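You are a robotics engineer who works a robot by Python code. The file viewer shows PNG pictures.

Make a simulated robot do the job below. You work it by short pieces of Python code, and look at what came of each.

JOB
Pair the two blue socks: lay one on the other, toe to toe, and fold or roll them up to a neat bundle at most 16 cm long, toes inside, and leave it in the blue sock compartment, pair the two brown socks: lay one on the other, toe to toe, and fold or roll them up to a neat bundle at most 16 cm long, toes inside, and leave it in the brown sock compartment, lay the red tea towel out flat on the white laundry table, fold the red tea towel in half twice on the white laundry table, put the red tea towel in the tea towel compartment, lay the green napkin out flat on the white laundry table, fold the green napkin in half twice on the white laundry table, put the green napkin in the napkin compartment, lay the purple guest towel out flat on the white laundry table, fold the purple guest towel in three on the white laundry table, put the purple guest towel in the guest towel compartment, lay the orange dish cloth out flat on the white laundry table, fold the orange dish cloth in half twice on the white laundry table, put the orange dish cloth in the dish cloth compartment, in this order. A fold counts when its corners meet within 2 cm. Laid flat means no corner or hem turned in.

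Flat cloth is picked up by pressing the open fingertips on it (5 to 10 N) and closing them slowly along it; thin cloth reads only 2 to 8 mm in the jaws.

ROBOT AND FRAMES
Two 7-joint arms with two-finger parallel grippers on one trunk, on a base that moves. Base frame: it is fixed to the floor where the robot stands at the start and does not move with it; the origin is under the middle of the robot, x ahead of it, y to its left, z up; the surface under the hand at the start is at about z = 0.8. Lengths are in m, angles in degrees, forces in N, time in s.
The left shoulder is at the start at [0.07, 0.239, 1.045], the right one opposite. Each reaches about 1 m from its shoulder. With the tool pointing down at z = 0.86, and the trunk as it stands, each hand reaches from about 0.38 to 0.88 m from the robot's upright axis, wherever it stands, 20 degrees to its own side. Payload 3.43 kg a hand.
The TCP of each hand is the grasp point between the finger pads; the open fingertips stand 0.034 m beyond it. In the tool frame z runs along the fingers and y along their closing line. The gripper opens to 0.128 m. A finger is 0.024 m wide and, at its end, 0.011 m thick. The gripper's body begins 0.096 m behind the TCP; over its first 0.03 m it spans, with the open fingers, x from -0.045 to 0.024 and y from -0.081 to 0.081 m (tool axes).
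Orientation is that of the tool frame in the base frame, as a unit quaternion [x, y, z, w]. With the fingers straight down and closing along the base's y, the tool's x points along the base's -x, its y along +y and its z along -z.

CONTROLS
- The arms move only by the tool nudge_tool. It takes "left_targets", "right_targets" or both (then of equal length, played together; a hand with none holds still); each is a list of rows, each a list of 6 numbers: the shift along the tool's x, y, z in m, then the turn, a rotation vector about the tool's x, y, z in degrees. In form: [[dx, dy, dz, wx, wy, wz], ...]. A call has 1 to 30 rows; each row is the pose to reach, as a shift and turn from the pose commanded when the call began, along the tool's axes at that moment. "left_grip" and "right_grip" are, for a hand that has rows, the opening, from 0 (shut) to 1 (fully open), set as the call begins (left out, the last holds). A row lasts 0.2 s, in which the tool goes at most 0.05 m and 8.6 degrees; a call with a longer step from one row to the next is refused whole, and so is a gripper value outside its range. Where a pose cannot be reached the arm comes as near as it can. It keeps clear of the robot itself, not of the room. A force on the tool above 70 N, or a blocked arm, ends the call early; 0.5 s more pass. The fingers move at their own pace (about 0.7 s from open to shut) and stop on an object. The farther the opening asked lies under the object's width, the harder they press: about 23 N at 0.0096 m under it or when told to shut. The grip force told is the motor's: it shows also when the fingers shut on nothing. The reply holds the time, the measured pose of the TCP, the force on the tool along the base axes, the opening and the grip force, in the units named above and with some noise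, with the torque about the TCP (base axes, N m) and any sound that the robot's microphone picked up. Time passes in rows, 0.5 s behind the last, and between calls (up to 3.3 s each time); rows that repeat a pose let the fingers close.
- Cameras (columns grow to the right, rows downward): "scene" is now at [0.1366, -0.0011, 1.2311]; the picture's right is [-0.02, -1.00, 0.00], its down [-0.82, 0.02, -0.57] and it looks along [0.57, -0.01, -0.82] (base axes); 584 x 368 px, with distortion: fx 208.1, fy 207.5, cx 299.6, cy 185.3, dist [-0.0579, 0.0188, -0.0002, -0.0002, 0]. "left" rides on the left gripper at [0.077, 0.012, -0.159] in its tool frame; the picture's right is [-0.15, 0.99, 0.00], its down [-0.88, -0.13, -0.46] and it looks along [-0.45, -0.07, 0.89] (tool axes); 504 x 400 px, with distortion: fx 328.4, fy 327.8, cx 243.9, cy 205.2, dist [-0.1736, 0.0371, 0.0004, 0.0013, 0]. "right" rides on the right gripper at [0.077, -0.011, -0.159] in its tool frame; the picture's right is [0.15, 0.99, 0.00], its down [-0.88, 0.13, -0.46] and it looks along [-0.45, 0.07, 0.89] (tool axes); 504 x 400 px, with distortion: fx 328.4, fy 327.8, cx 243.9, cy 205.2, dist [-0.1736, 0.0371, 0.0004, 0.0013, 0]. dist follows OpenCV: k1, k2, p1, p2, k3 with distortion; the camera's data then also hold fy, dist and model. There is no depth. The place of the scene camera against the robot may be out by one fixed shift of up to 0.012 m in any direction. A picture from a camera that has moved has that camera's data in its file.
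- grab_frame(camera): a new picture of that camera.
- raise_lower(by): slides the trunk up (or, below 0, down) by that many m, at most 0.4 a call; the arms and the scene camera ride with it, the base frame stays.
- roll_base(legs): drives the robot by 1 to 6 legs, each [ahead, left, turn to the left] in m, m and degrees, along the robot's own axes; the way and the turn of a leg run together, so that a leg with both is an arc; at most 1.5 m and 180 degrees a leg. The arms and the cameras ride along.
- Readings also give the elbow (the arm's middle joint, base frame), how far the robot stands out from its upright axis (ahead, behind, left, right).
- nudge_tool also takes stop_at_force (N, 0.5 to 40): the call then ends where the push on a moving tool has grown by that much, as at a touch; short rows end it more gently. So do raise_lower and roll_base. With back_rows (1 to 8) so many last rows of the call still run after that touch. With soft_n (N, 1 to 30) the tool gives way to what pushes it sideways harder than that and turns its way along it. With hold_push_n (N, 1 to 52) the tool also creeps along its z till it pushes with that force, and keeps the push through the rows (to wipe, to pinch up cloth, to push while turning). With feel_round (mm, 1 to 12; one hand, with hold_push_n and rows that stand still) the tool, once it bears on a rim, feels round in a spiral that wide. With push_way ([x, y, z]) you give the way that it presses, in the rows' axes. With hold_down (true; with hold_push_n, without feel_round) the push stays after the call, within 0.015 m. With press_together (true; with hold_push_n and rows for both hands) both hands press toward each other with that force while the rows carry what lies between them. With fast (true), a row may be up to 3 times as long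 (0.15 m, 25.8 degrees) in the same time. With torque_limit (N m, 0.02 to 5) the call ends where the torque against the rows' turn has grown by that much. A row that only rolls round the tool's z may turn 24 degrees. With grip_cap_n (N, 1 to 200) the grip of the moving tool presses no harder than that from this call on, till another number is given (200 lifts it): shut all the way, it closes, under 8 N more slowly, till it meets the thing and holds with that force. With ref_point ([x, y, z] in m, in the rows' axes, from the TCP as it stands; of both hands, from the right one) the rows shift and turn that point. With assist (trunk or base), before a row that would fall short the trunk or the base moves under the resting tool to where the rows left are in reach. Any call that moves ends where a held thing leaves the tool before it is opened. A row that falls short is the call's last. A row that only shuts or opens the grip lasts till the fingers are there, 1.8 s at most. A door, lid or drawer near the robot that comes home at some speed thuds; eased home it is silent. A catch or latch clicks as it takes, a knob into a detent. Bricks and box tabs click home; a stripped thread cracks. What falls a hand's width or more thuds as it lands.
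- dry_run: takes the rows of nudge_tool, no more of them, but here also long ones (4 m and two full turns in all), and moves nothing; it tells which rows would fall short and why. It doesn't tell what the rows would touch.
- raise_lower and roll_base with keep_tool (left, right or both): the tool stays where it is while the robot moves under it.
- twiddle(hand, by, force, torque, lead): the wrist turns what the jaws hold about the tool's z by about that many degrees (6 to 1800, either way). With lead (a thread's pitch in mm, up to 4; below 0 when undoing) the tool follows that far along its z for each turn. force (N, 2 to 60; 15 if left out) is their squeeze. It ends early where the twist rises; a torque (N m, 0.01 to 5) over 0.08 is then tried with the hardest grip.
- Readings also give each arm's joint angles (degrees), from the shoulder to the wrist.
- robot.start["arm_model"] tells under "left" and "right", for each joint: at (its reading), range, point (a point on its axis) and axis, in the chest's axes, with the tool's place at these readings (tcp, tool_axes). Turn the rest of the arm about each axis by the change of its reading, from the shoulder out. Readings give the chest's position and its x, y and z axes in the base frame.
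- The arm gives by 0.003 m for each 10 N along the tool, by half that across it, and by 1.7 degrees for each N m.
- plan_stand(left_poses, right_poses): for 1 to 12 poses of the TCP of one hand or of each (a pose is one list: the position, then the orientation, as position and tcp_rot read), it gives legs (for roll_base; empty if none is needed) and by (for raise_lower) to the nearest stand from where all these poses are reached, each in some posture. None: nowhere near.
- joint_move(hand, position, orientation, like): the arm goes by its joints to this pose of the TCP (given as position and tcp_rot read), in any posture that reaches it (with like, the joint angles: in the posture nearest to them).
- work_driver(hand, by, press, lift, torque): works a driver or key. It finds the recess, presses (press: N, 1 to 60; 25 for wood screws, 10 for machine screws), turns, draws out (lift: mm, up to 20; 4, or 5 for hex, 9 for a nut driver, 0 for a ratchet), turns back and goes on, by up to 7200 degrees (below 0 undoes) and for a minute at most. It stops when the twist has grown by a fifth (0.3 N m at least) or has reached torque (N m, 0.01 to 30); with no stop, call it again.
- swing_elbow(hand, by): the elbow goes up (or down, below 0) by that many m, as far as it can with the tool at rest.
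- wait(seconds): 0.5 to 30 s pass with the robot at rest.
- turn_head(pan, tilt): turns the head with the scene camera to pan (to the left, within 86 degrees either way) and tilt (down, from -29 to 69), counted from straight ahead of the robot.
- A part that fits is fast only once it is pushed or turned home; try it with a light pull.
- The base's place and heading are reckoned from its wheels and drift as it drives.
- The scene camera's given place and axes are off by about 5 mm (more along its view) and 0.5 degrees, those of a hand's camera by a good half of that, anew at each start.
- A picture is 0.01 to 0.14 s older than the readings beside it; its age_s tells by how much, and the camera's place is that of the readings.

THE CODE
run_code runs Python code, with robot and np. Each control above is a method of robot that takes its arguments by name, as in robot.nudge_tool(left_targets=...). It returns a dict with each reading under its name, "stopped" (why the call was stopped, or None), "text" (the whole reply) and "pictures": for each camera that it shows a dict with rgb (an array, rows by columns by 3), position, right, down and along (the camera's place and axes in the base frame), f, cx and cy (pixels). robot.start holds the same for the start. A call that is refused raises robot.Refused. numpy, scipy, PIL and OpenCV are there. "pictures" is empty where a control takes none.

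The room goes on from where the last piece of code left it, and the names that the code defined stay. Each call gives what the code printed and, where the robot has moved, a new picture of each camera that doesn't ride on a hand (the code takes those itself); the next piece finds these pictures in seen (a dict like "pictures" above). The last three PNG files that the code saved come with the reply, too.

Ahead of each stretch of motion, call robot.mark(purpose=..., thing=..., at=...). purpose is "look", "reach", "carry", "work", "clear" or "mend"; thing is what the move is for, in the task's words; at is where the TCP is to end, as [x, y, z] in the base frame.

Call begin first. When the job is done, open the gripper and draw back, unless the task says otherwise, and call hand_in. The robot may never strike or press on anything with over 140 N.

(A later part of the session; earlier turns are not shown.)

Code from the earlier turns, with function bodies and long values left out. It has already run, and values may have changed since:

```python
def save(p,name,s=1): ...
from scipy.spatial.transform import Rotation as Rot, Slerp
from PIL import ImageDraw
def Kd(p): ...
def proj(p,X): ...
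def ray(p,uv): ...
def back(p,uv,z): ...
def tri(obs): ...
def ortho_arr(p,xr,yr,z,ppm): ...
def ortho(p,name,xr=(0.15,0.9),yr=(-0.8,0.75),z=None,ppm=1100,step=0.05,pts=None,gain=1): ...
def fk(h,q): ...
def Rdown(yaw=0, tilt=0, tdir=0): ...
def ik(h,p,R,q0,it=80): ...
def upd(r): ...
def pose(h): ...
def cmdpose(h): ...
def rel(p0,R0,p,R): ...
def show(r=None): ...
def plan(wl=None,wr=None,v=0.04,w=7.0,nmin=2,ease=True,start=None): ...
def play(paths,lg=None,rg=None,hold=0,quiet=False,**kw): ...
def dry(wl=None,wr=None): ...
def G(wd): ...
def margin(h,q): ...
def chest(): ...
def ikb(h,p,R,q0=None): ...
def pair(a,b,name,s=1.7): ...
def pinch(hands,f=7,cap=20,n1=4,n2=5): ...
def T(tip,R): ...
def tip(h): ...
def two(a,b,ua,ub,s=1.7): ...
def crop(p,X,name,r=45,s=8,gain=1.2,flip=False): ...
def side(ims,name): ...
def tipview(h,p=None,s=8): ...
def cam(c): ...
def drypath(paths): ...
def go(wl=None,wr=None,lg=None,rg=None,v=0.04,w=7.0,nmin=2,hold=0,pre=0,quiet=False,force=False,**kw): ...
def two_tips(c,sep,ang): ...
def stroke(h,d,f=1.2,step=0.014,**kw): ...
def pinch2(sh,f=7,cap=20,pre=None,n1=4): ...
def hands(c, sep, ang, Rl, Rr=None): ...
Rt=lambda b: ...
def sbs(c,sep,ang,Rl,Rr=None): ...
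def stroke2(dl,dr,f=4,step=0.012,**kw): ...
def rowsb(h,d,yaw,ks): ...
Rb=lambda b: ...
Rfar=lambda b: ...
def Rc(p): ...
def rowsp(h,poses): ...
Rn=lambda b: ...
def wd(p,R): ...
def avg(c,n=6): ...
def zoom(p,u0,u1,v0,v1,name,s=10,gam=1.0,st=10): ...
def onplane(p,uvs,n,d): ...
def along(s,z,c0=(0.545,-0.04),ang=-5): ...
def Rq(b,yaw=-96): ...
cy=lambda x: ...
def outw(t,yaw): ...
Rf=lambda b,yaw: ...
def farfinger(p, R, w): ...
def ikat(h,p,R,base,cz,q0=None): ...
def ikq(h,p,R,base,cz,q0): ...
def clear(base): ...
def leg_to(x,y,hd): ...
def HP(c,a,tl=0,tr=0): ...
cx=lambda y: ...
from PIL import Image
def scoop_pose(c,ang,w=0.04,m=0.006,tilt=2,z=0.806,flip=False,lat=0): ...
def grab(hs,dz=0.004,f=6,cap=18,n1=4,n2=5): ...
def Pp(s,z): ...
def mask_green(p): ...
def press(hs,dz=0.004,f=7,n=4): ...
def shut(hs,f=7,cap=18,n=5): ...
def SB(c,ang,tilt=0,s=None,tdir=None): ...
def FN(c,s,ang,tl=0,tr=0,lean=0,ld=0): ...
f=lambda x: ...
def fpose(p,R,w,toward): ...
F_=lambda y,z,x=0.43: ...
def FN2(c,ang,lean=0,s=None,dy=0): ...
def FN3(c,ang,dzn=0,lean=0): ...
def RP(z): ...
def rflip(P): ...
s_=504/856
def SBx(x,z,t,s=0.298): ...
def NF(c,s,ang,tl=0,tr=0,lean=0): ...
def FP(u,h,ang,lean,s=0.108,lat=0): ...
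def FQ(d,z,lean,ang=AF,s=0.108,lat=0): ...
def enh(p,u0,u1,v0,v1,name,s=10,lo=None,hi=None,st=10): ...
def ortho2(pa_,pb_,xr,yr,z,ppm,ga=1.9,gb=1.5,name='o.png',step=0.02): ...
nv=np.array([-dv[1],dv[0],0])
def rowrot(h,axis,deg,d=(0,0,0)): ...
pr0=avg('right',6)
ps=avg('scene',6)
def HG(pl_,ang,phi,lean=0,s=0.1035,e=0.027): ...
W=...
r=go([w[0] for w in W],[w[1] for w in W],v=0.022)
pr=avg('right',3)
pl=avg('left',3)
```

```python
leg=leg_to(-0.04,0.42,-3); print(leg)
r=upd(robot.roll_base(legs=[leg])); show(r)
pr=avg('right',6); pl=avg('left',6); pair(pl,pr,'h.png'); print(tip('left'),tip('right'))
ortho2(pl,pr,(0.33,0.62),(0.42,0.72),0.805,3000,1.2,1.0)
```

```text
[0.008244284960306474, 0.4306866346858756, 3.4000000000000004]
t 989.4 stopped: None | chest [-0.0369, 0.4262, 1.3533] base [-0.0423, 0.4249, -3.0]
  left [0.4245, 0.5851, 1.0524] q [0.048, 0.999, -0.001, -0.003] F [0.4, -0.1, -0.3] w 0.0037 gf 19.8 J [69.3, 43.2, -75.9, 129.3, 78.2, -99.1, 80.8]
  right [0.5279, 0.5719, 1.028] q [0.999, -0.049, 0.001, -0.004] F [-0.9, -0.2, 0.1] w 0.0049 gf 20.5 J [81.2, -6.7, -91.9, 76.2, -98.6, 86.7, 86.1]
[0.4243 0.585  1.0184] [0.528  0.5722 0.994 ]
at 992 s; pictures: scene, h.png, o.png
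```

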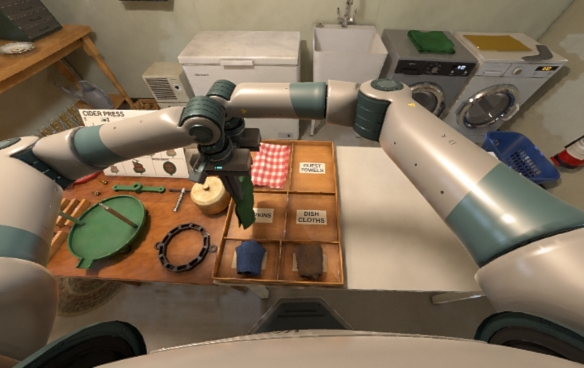

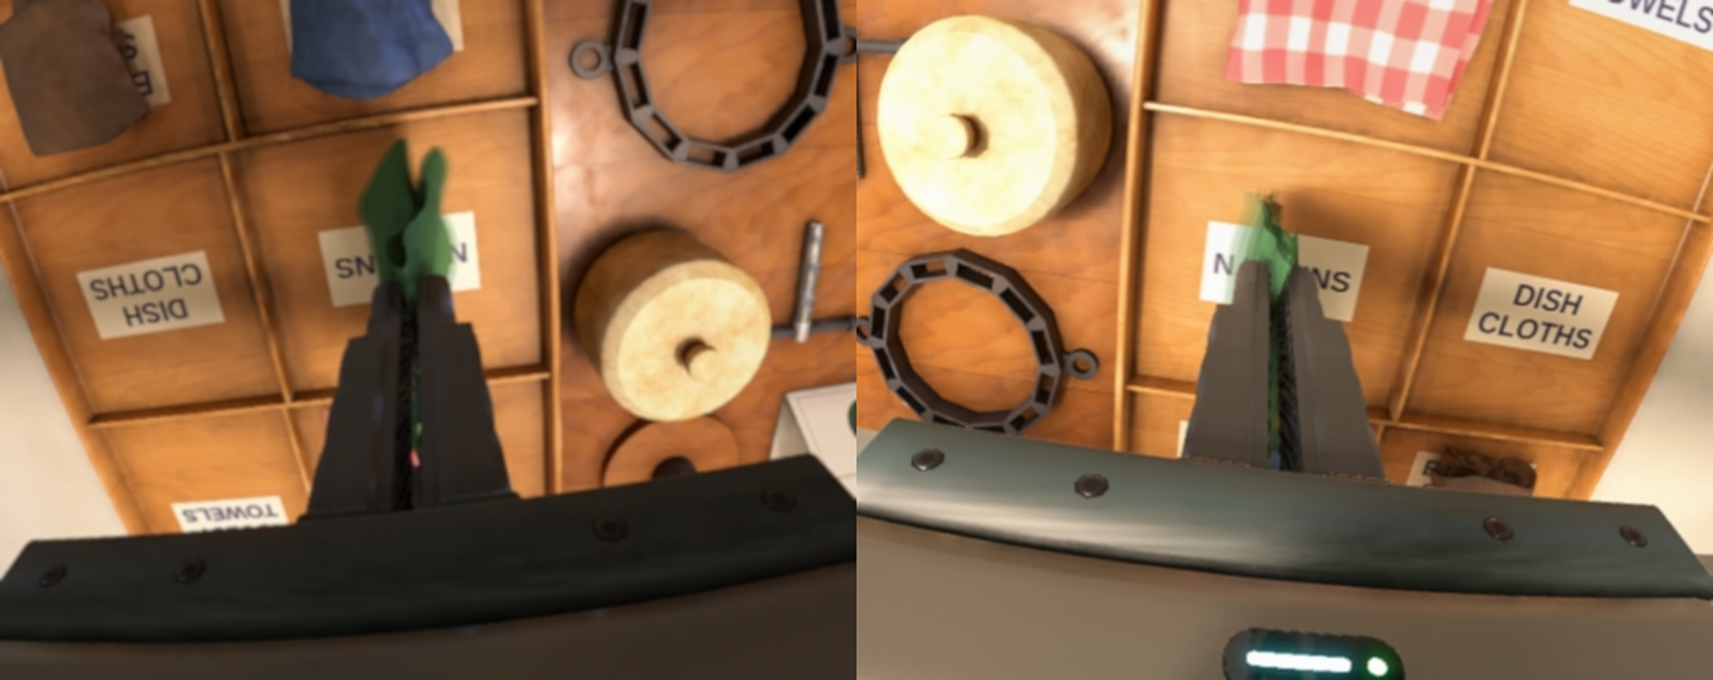

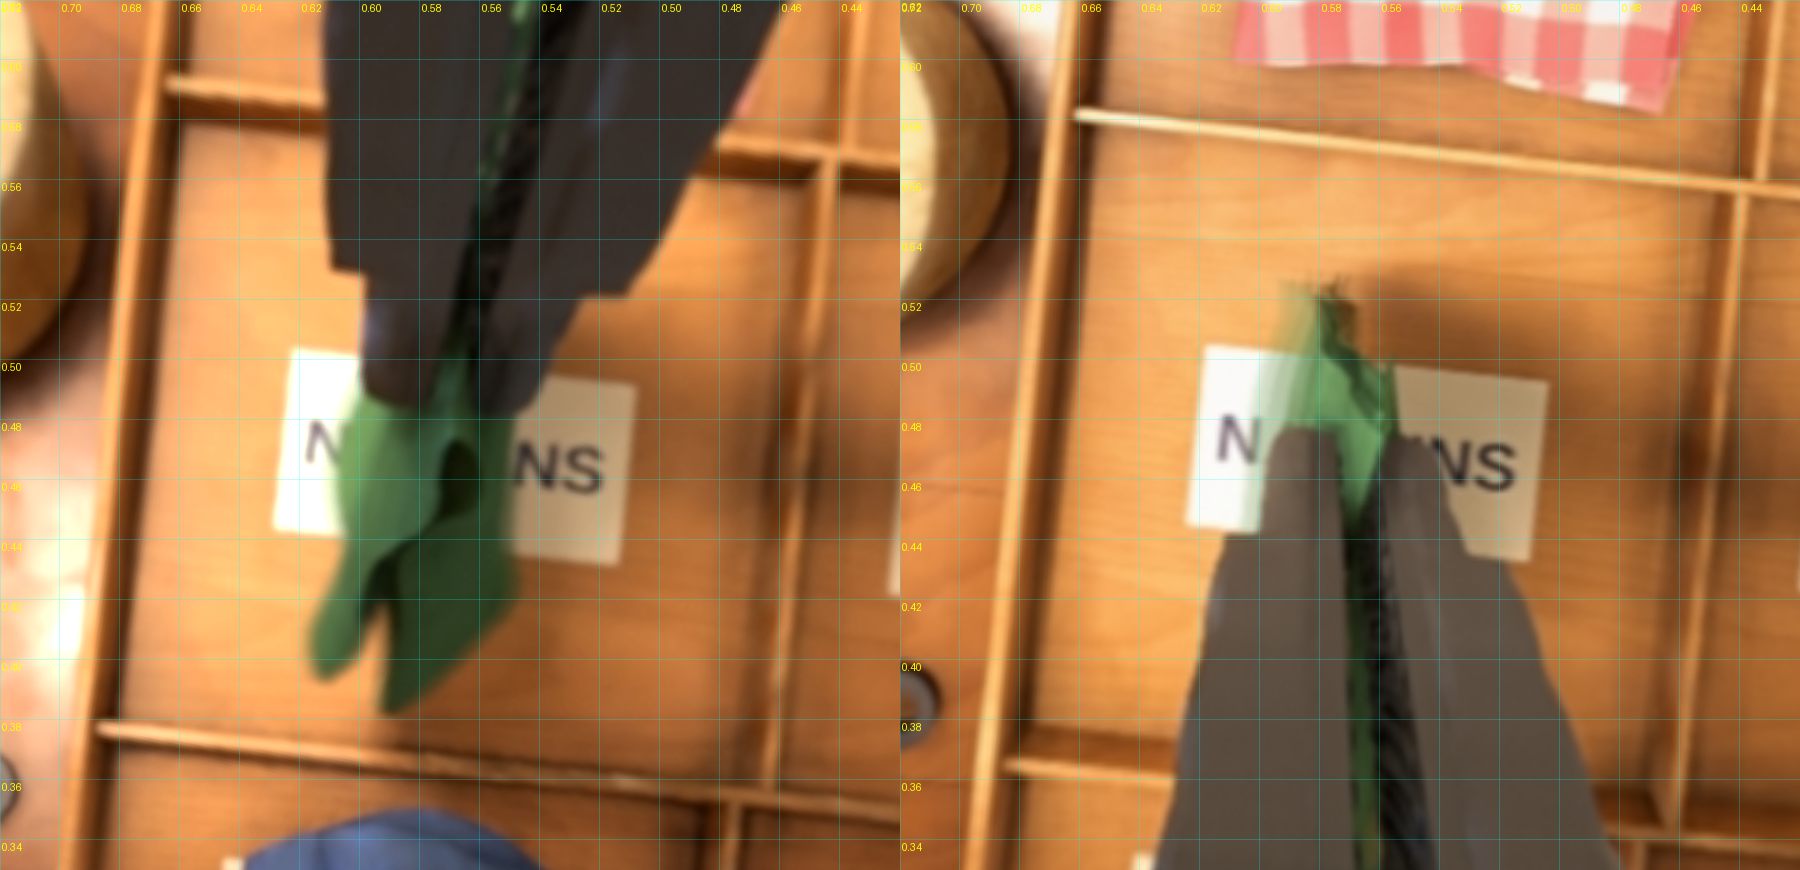

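```python
O_=np.array([0.356,0.478]); dT=np.array([0.9947,-0.103]); nT=np.array([0.103,0.9947])
def TP(d,n,z): q=O_+dT*d+nT*n; return (q[0],q[1],z)
pts=[(0.15,0.995,90,0),(0.176,0.962,90,0),(0.166,0.94,85,2),(0.13,0.905,62,5),(0.092,0.867,42,8),(0.062,0.834,20,10),(0.049,0.8145,6,10)]
W=[HG(TP(0.055,n,z),-7.3,phi,ln) for n,z,phi,ln in pts]
robot.mark(purpose='carry',thing='green napkin',at=W[-1][0][0].tolist())
r=go([w[0] for w in W],[w[1] for w in W],v=0.016)
pr=avg('right',6); pl=avg('left',6); pair(pl,pr,'h.png'); print(tip('left'),tip('right'))
```

```text
t 996.3 stopped: None | chest [-0.0397, 0.4294, 1.3542] base [-0.0423, 0.4251, -3.0]
  left [0.4159, 0.5188, 0.8477] q [0.061, 0.995, 0.084, 0.006] F [0.3, 1.7, -0.4] w 0.0037 gf 20.0 J [54.0, 27.0, -89.7, 110.9, 52.4, -96.2, 80.8]
  right [0.5216, 0.533, 0.8457] q [0.994, -0.063, 0.003, -0.086] F [-0.1, 0.3, 3.3] w 0.0053 gf 21.3 J [66.0, 1.8, -98.6, 76.0, -110.4, 66.0, 82.7]
  >> left joints allow a turn about the tool's z of: [120.0, -110.0] / right joints allow a turn about the tool's z of: [100.0, -160.0]
[0.4167 0.5245 0.8142] [0.5222 0.5388 0.8122]
at 996 s; pictures: scene, h.png
```

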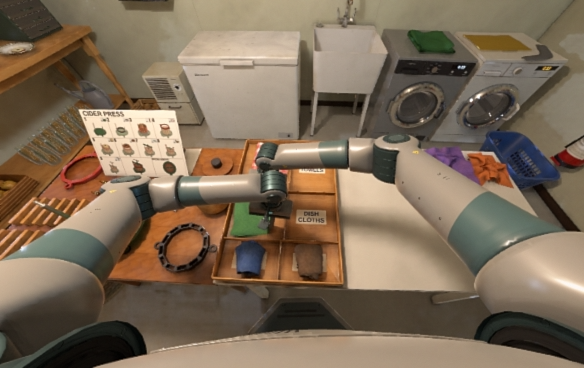

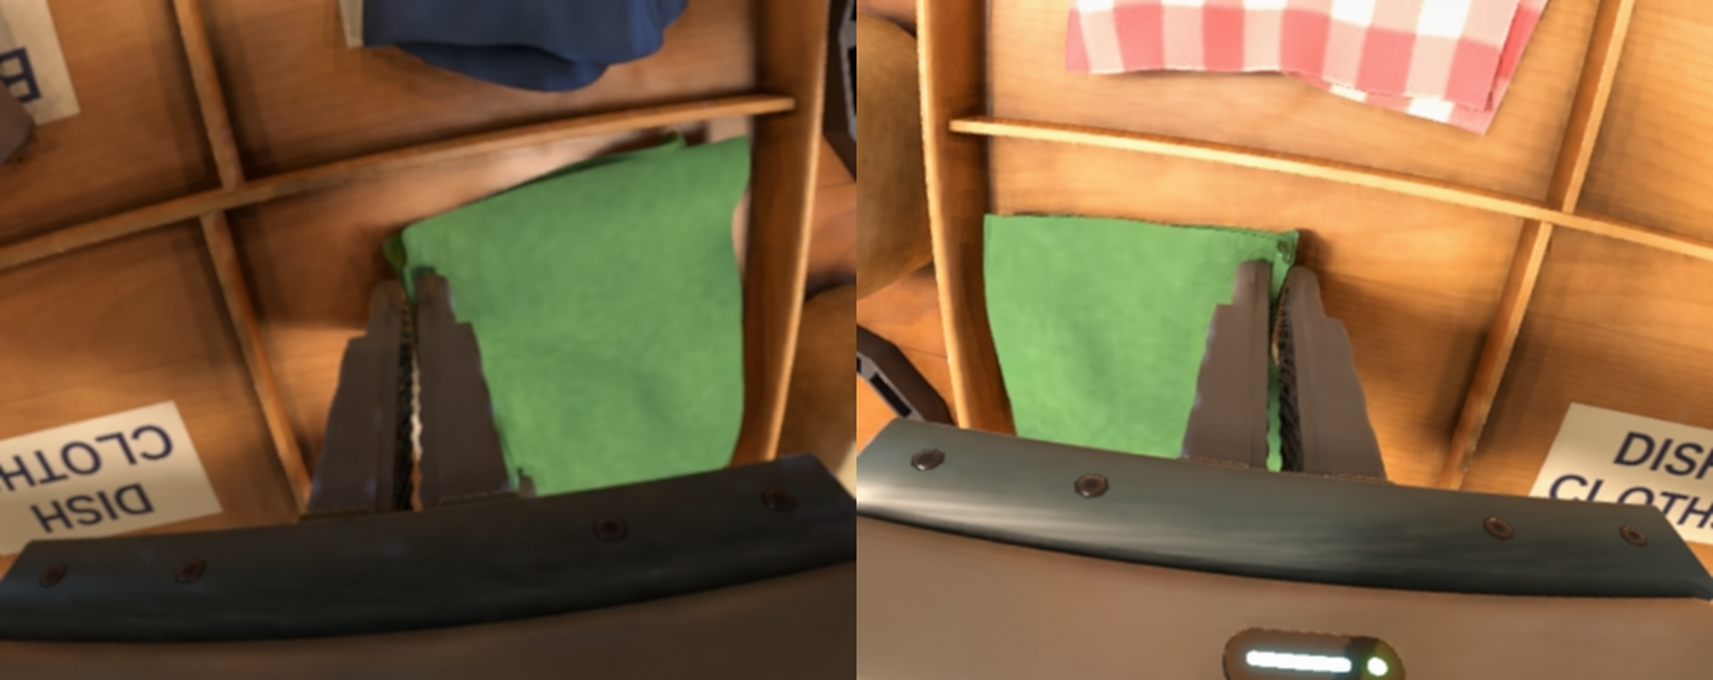

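```python
pr=avg('right',14); pl=avg('left',14)
zoom(pl,330,470,55,150,'z.png',9,0.8); zoom(pr,55,175,105,185,'z2.png',10,0.9); ortho2(pl,pr,(0.34,0.60),(0.46,0.70),0.808,3600,1.1,0.95)
```

```text
at 996 s; pictures: z.png, z2.png, o.png
```

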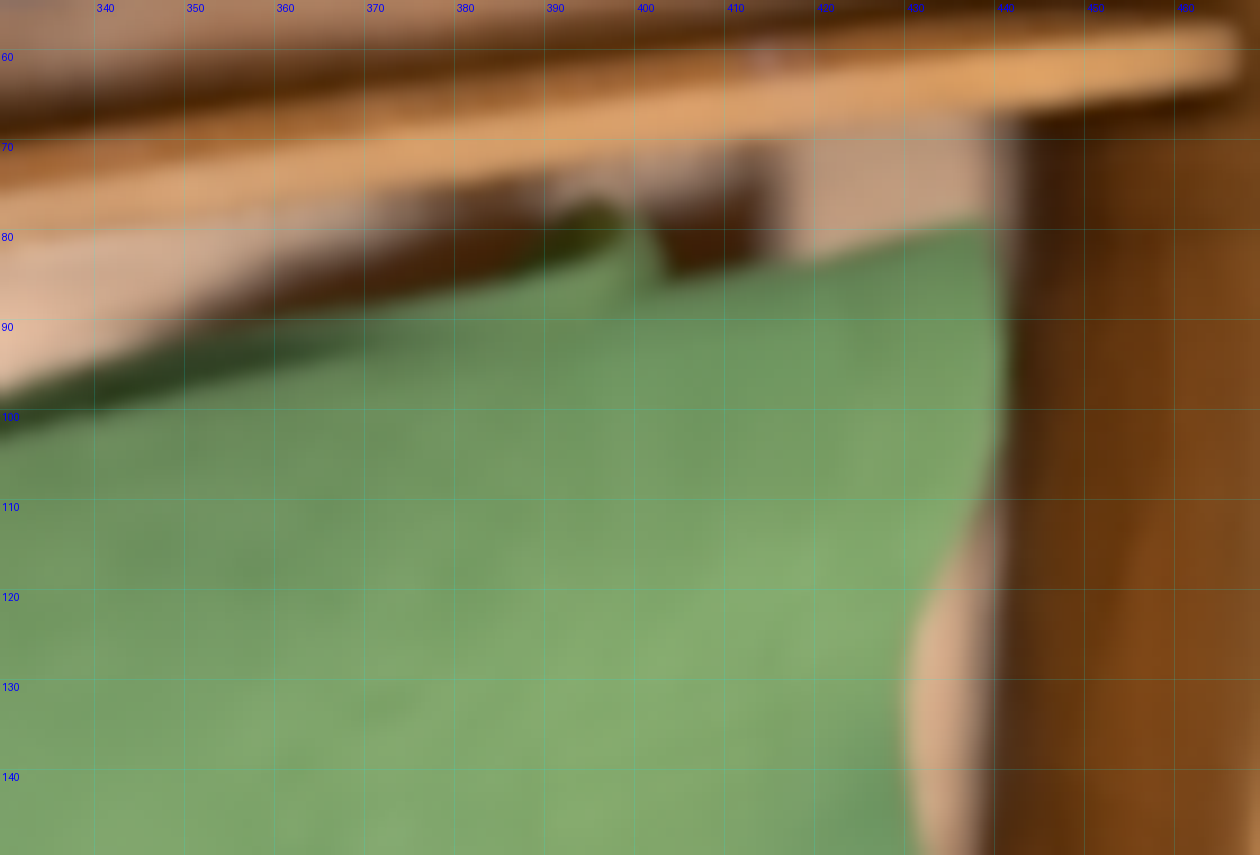

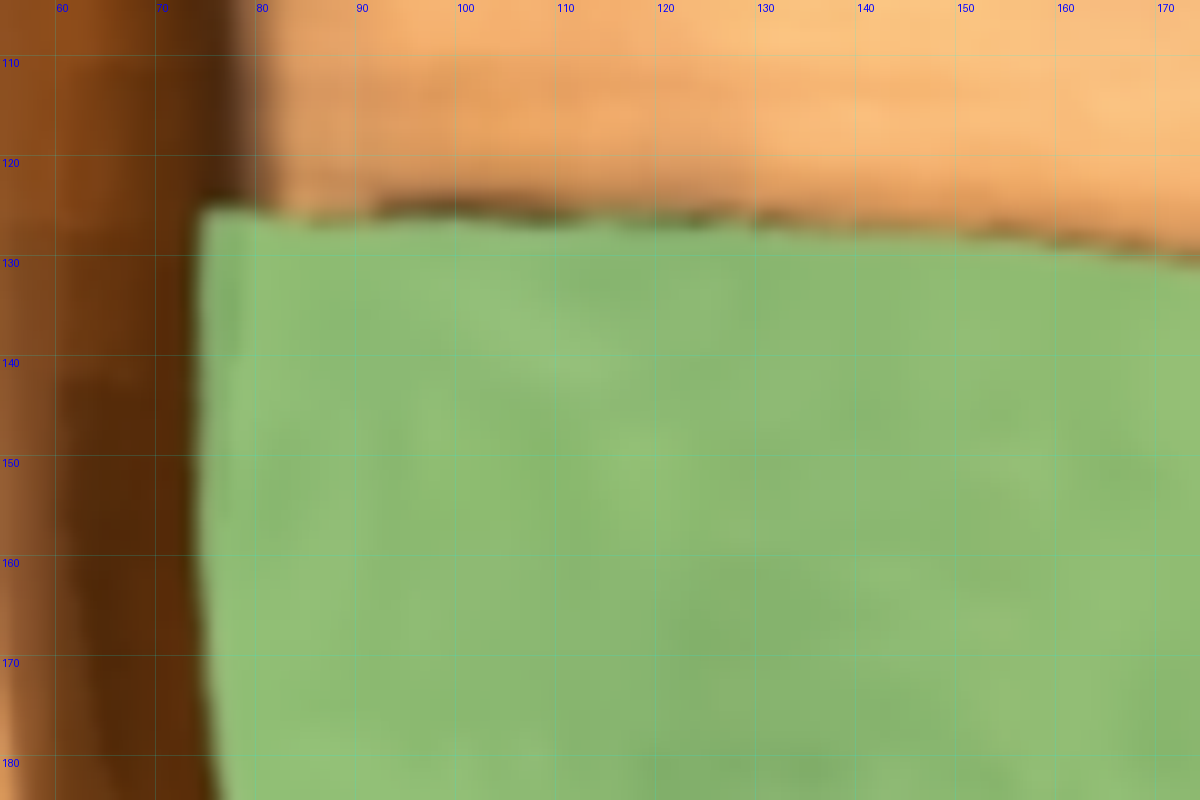

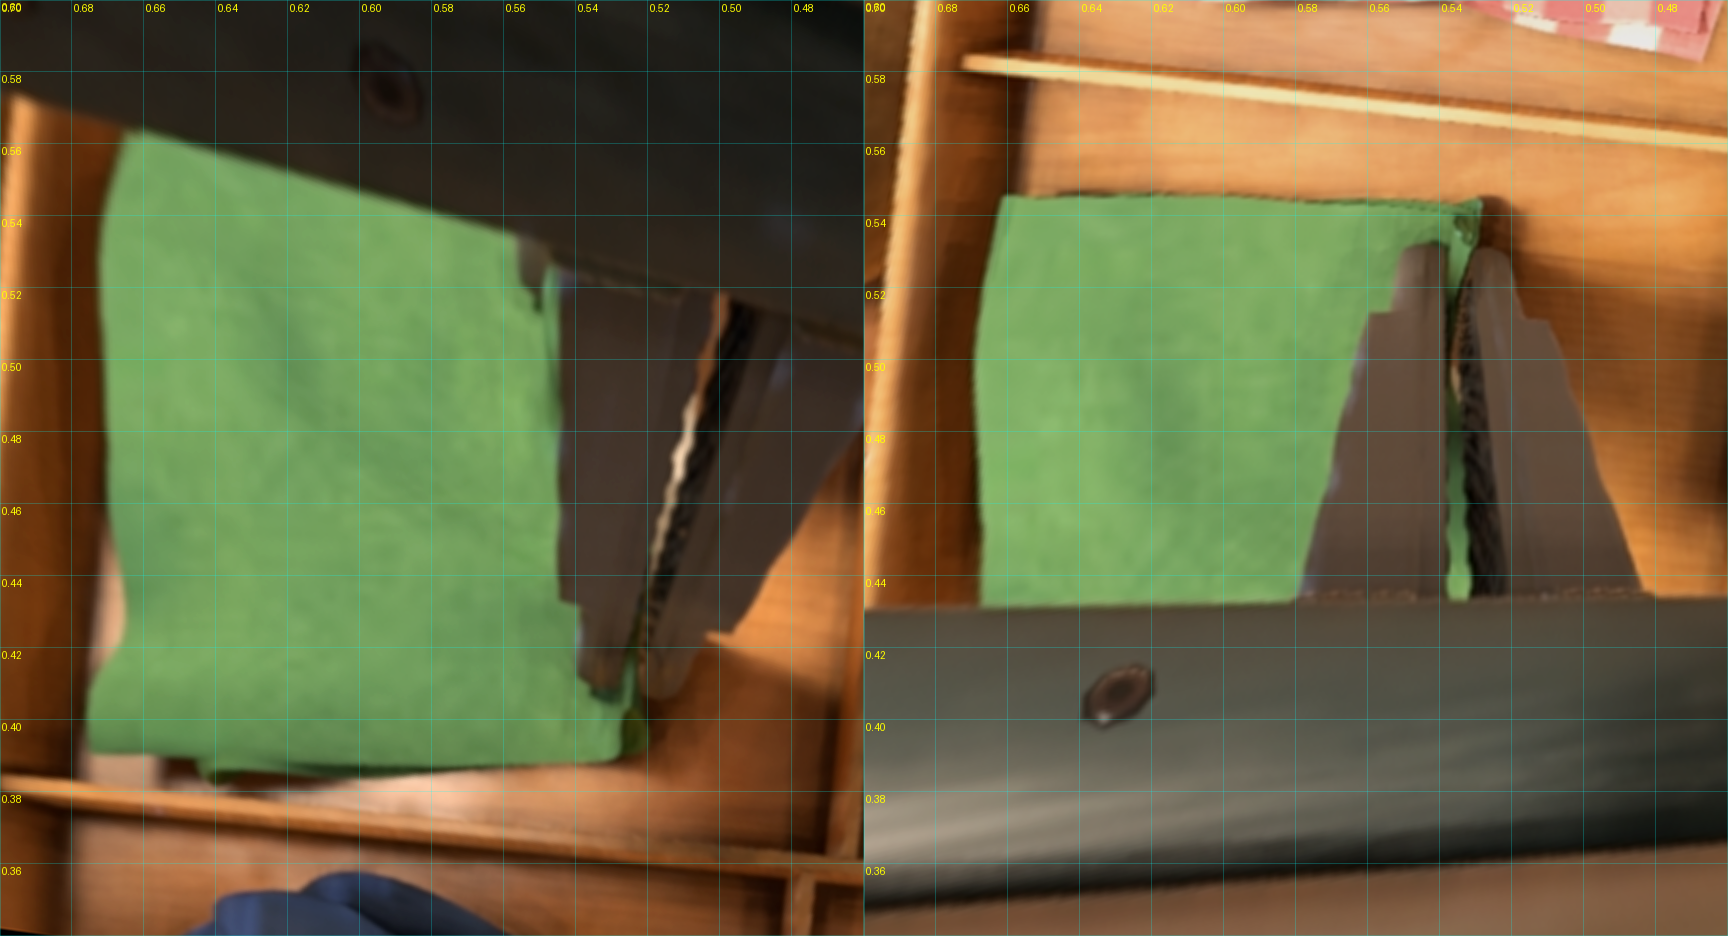

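```python
pts=[(0.052,0.83,15,10),(0.07,0.875,45,8),(0.105,0.925,72,4),(0.15,0.962,90,0),(0.175,0.966,90,0)]
W=[HG(TP(0.055,n,z),-7.3,phi,ln) for n,z,phi,ln in pts]
robot.mark(purpose='mend',thing='green napkin',at=W[-1][0][0].tolist())
r=go([w[0] for w in W],[w[1] for w in W],v=0.016)
pr=cam('right'); pl=cam('left'); ps=cam('scene'); pair(pl,pr,'h.png'); zoom(ps,215,295,180,250,'z.png',12,0.7,st=5); print(tip('left'),tip('right'))
```

```text
t 999.9 stopped: None | chest [-0.0375, 0.4293, 1.3534] base [-0.0423, 0.425, -3.0]
  left [0.4301, 0.6437, 0.9998] q [0.065, 0.998, 0.005, 0.0] F [-0.1, 0.2, -0.8] w 0.0037 gf 19.5 J [62.5, 50.8, -76.0, 128.0, 71.3, -94.8, 69.7]
  right [0.5309, 0.6313, 0.9735] q [0.998, -0.064, 0.002, 0.001] F [-0.3, 1.1, -0.1] w 0.0049 gf 20.6 J [76.8, -16.0, -94.7, 61.6, -101.1, 83.1, 83.2]
  >> left joints allow a turn about the tool's z of: [130.0, -110.0] / right joints allow a turn about the tool's z of: [90.0, -250.0]
[0.4301 0.644  0.9658] [0.531  0.6312 0.9395]
at 1000 s; pictures: scene, h.png, z.png
```

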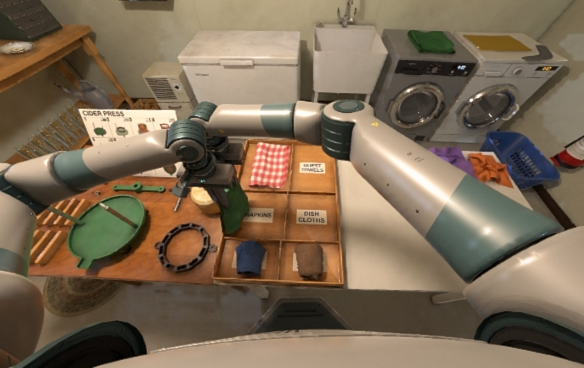

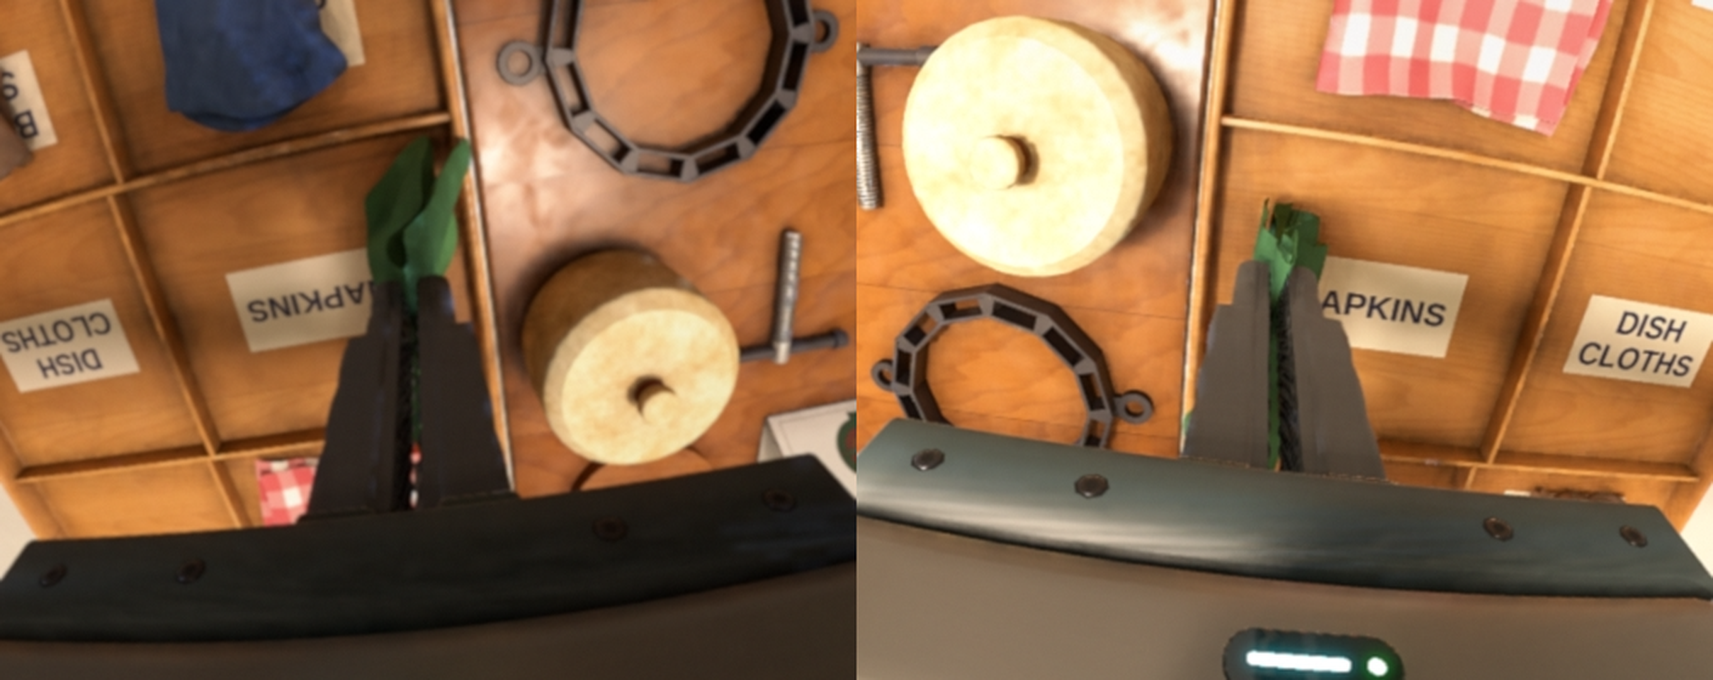

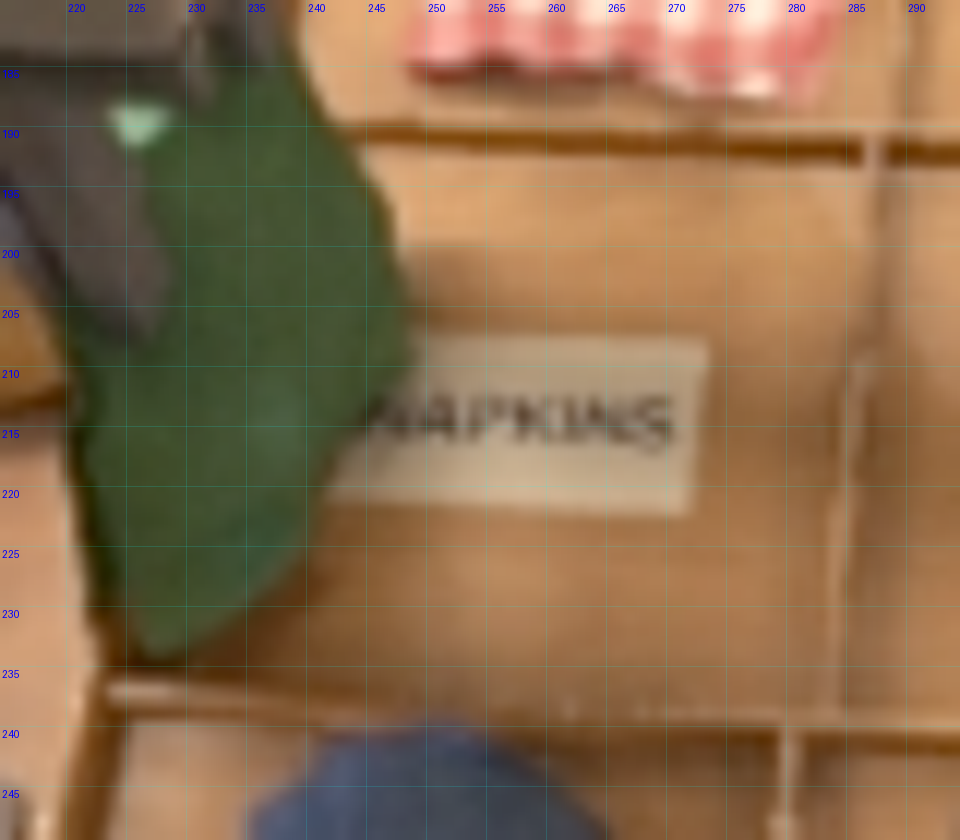

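```python
pr=avg('right',3); pl=avg('left',3); ps=avg('scene',3)
zoom(pl,195,295,70,180,'z.png',9,0.6); zoom(pr,215,295,105,185,'z2.png',11,0.6)
def TN(q): v=np.array(q[:2])-O_; return (round(v@dT,4),round(v@nT,4),round(q[2],4))
for n_,l in (('near low',[(pl,(422*s_,138*s_)),(ps,(227.5,234.3))]),('belly near',[(pl,(366*s_,205*s_)),(ps,(240.5,227))]),('belly far',[(pr,((1327-857)*s_,245*s_)),(ps,(249,208))]),('far corner',[(pr,((1318-857)*s_,213*s_)),(ps,(247,197))])):
    q,e=tri(l); print(n_,TN(q),e)
```

```text
near low (np.float64(0.01), np.float64(0.1881), np.float64(0.8354)) [0.0008, 0.0008]
belly near (np.float64(0.0426), np.float64(0.149), np.float64(0.8292)) [0.001, 0.001]
belly far (np.float64(0.137), np.float64(0.1358), np.float64(0.8037)) [0.0042, 0.0042]
far corner (np.float64(0.1658), np.float64(0.1452), np.float64(0.8382)) [0.0006, 0.0006]
at 1000 s; pictures: z.png, z2.png
```

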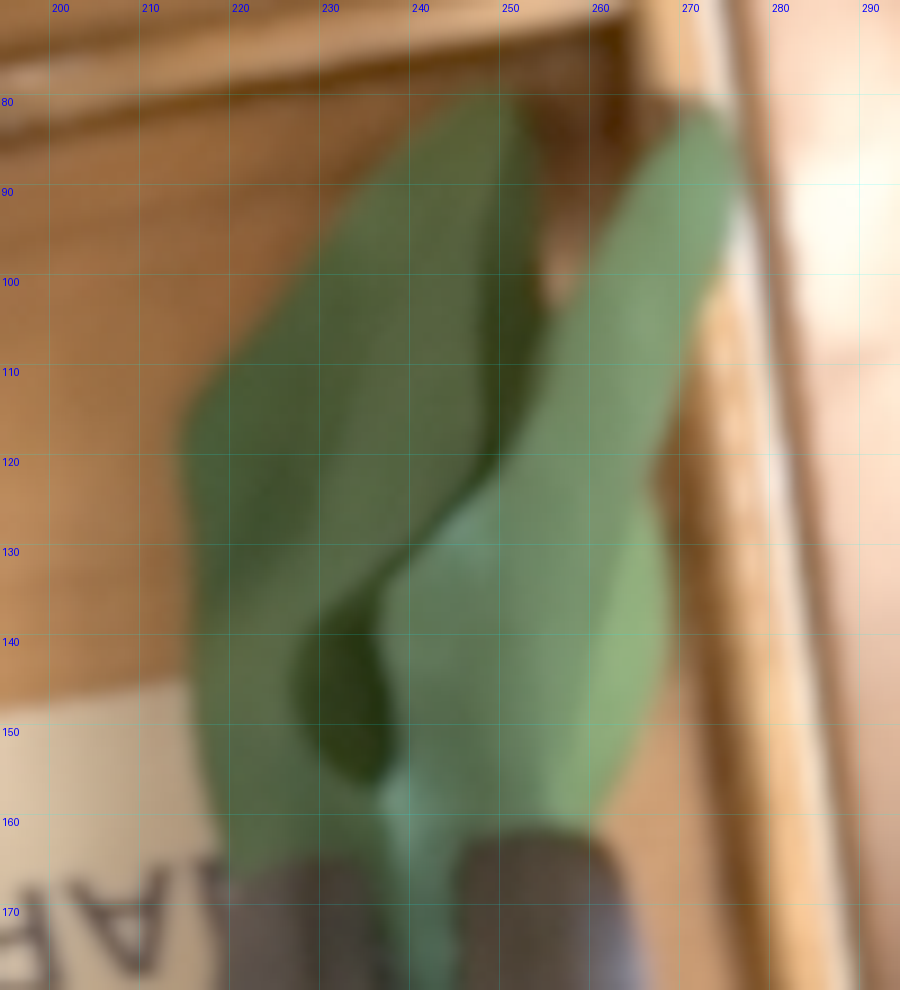

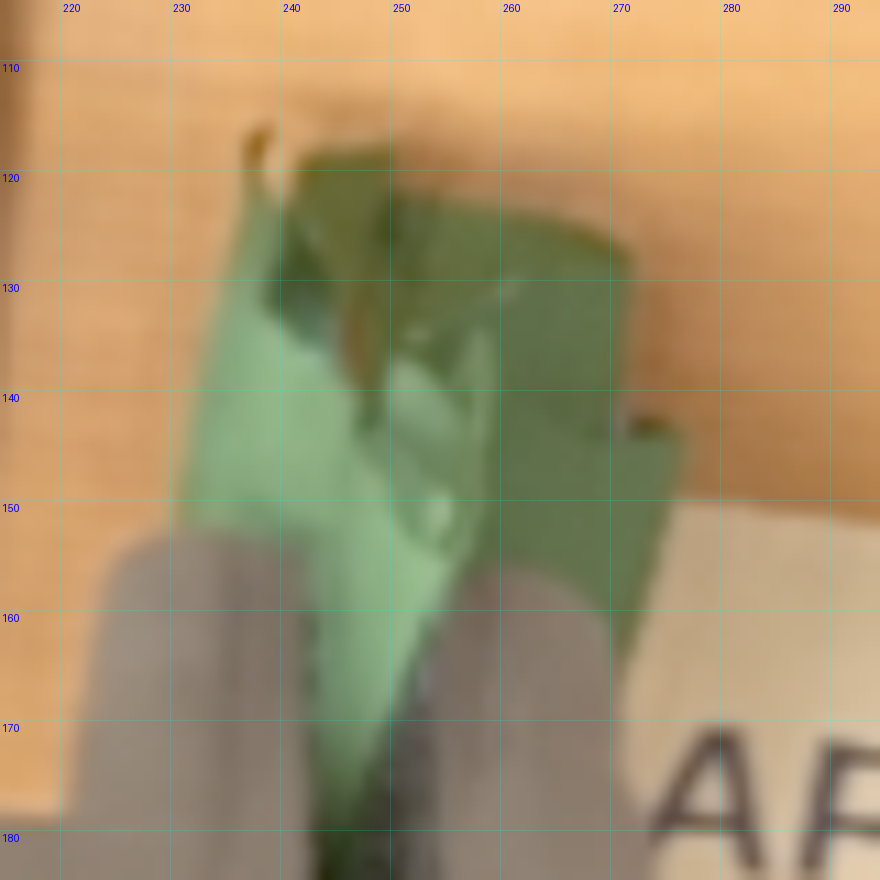

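```python
a,b=HG(TP(0.058,0.178,1.0),-7.3,90,0)
r=go([a],[b],v=0.016,quiet=True)
pr=avg('right',2); pl=avg('left',2); ps=avg('scene',3)
a_=zoom(pl,195,295,60,180,None,8,0.6); b_=zoom(pr,205,305,85,205,None,8,0.6)
im=Image.new('RGB',(a_.width*2,a_.height)); im.paste(a_,(0,0)); im.paste(b_,(a_.width,0)); im.save('z.png'); zoom(ps,205,285,165,245,'z2.png',11,0.7,st=5)
```

```text
at 1002 s; pictures: scene, z.png, z2.png
```

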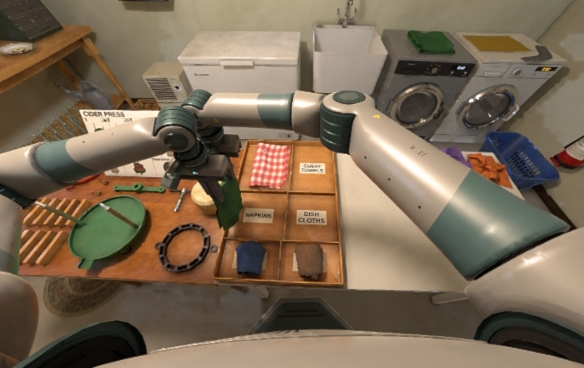

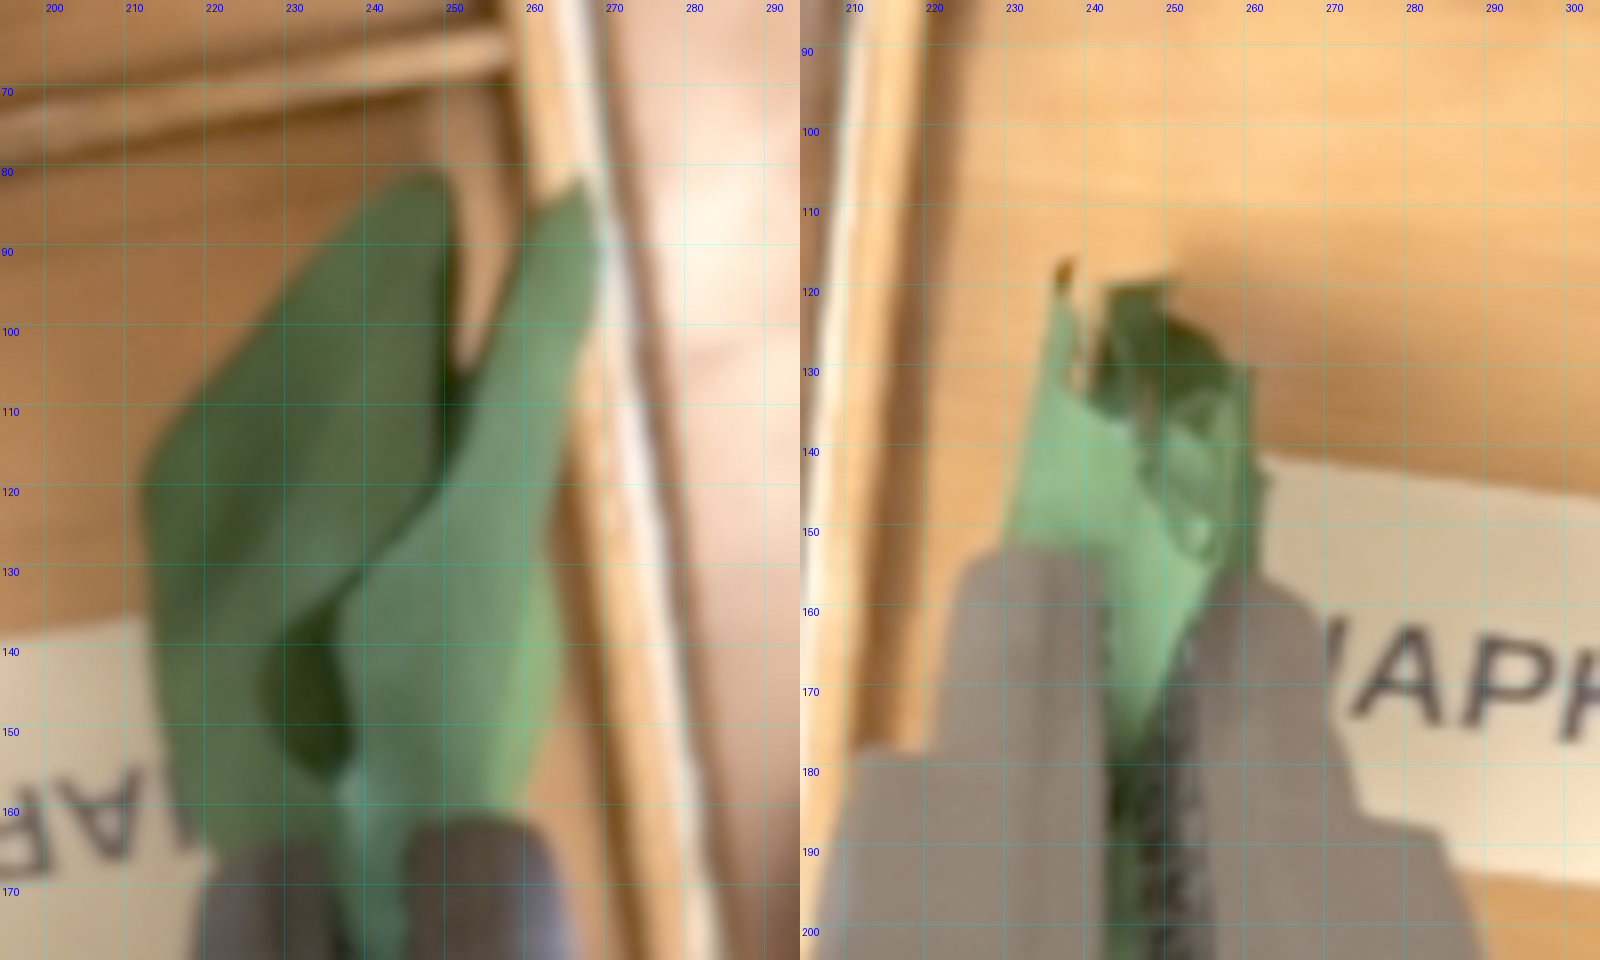

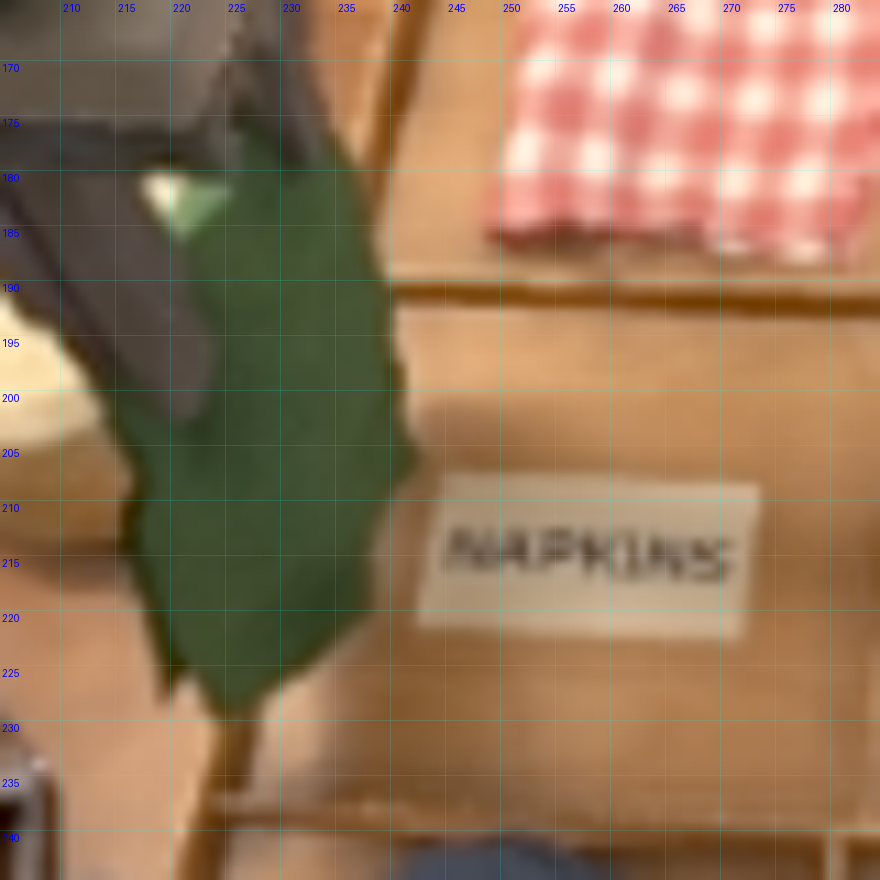

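```python
pr=avg('right',4); ps=avg('scene',12)
print(tip('right'),TN(tip('right')),TN(tip('left')),TN(pr['position']),TN(ps['position']))
im=zoom(ps,220,260,175,225,None,18,0.6,st=5); d=ImageDraw.Draw(im)
for nm,uv,col in (('p3',(261,130),'red'),('p4',(263,144),'cyan'),('p2',(251,119),'yellow'),('p1',(238.5,116.5),'white')):
    for z in (0.82,0.83,0.84,0.85,0.86,0.87,0.88):
        q=back(pr,[uv],z)[0]; u,v=np.ravel(proj(ps,np.array([q])))[:2]; x,y=(u-220+.5)*18,(v-175+.5)*18
        d.ellipse([x-3,y-3,x+3,y+3],fill=col); d.text((x+5,y-5),'%.2f'%z,fill=col)
    print(nm,[TN(back(pr,[uv],z)[0]) for z in (0.83,0.86)])
im.save('z.png'); zoom(pr,220,280,105,165,'z2.png',15,0.6,st=5)
```

```text
[0.5333 0.6359 0.9728] (np.float64(0.1601), np.float64(0.1753), np.float64(0.9728)) (np.float64(0.0579), np.float64(0.1792), np.float64(1.0001)) (np.float64(0.2376), np.float64(0.1849), np.float64(1.1664)) (np.float64(-0.2554), np.float64(-0.0826), np.float64(1.5428))
p3 [(np.float64(0.1537), np.float64(0.1556), np.float64(0.83)), (np.float64(0.1612), np.float64(0.1582), np.float64(0.86))]
p4 [(np.float64(0.1389), np.float64(0.1514), np.float64(0.83)), (np.float64(0.1477), np.float64(0.1543), np.float64(0.86))]
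p2 [(np.float64(0.164), np.float64(0.1675), np.float64(0.83)), (np.float64(0.1706), np.float64(0.1691), np.float64(0.86))]
p1 [(np.float64(0.165), np.float64(0.1806), np.float64(0.83)), (np.float64(0.1715), np.float64(0.181), np.float64(0.86))]
at 1002 s; pictures: z.png, z2.png
```

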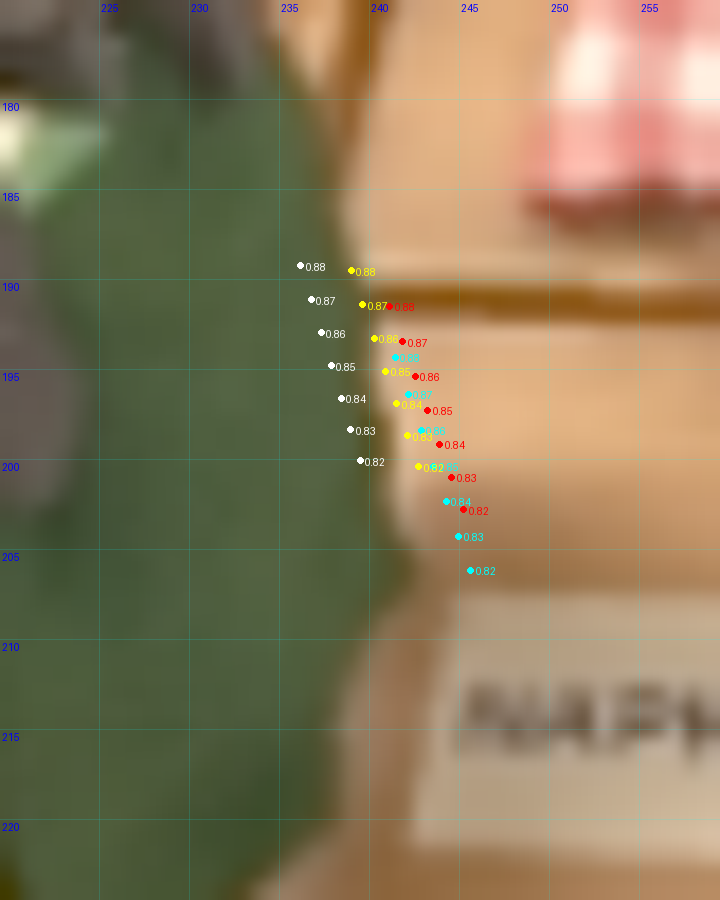

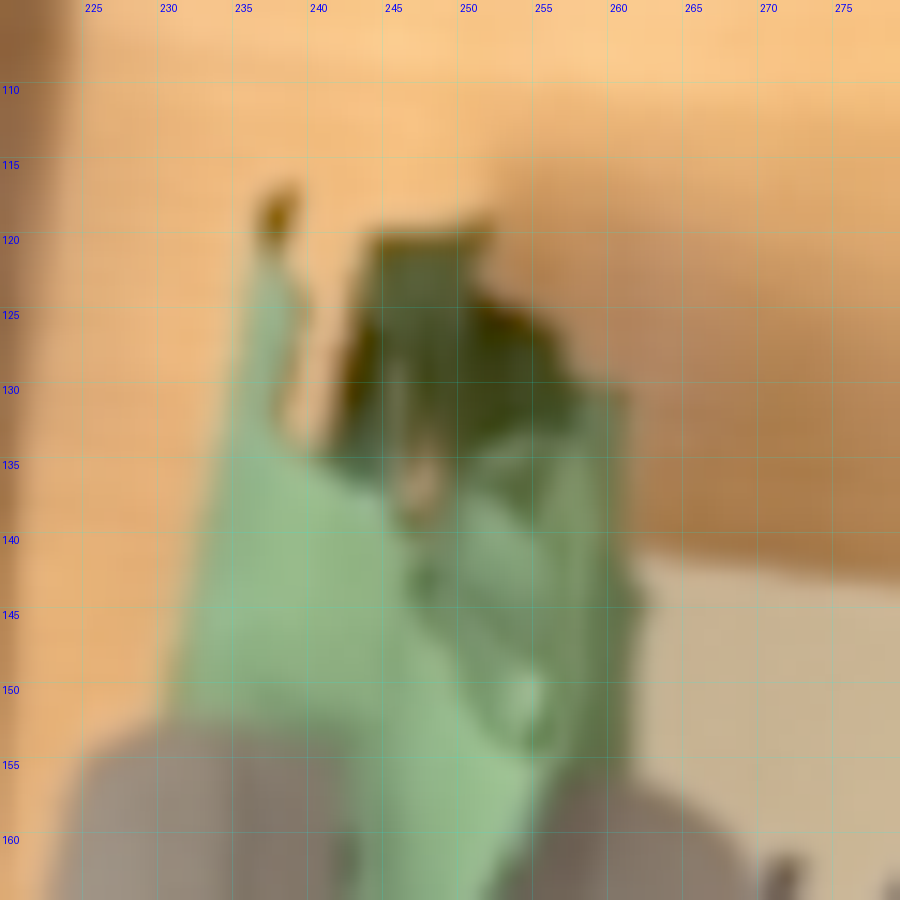

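```python
pts=[(0.188,0.99,90,0),(0.20,0.981,90,0),(0.192,0.970,90,1),(0.17,0.961,82,3),(0.14,0.945,70,5),(0.10,0.912,50,7),(0.066,0.868,28,8),(0.046,0.832,12,7),(0.037,0.816,3,6)]
W=[HG(TP(0.053,n,z),-7.0,phi,ln,e=0.012) for n,z,phi,ln in pts]
robot.mark(purpose='carry',thing='green napkin',at=W[-1][0][0].tolist())
r=go([w[0] for w in W],[w[1] for w in W],v=0.012)
pr=avg('right',10); pl=avg('left',10); pair(pl,pr,'h.png'); print(TN(tip('left')),TN(tip('right'))); ortho2(pl,pr,(0.34,0.60),(0.46,0.70),0.81,3600,1.1,0.95)
```

```text
t 1007.2 stopped: None | chest [-0.0383, 0.4278, 1.3516] base [-0.0423, 0.425, -3.0]
  left [0.4125, 0.5049, 0.8504] q [0.058, 0.997, 0.05, 0.004] F [0.2, -0.7, 0.7] w 0.0037 gf 19.7 J [53.1, 27.5, -87.7, 112.2, 52.8, -94.3, 80.8]
  right [0.5171, 0.5046, 0.849] q [0.997, -0.061, 0.002, -0.057] F [0.2, -0.1, 1.3] w 0.005 gf 20.7 J [67.0, 3.5, -99.2, 78.9, -110.5, 69.5, 83.6]
  >> left joints allow a turn about the tool's z of: [130.0, -110.0] / right joints allow a turn about the tool's z of: [110.0, -150.0]
(np.float64(0.0535), np.float64(0.036), np.float64(0.8166)) (np.float64(0.1575), np.float64(0.0469), np.float64(0.8152))
at 1007 s; pictures: scene, h.png, o.png
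```

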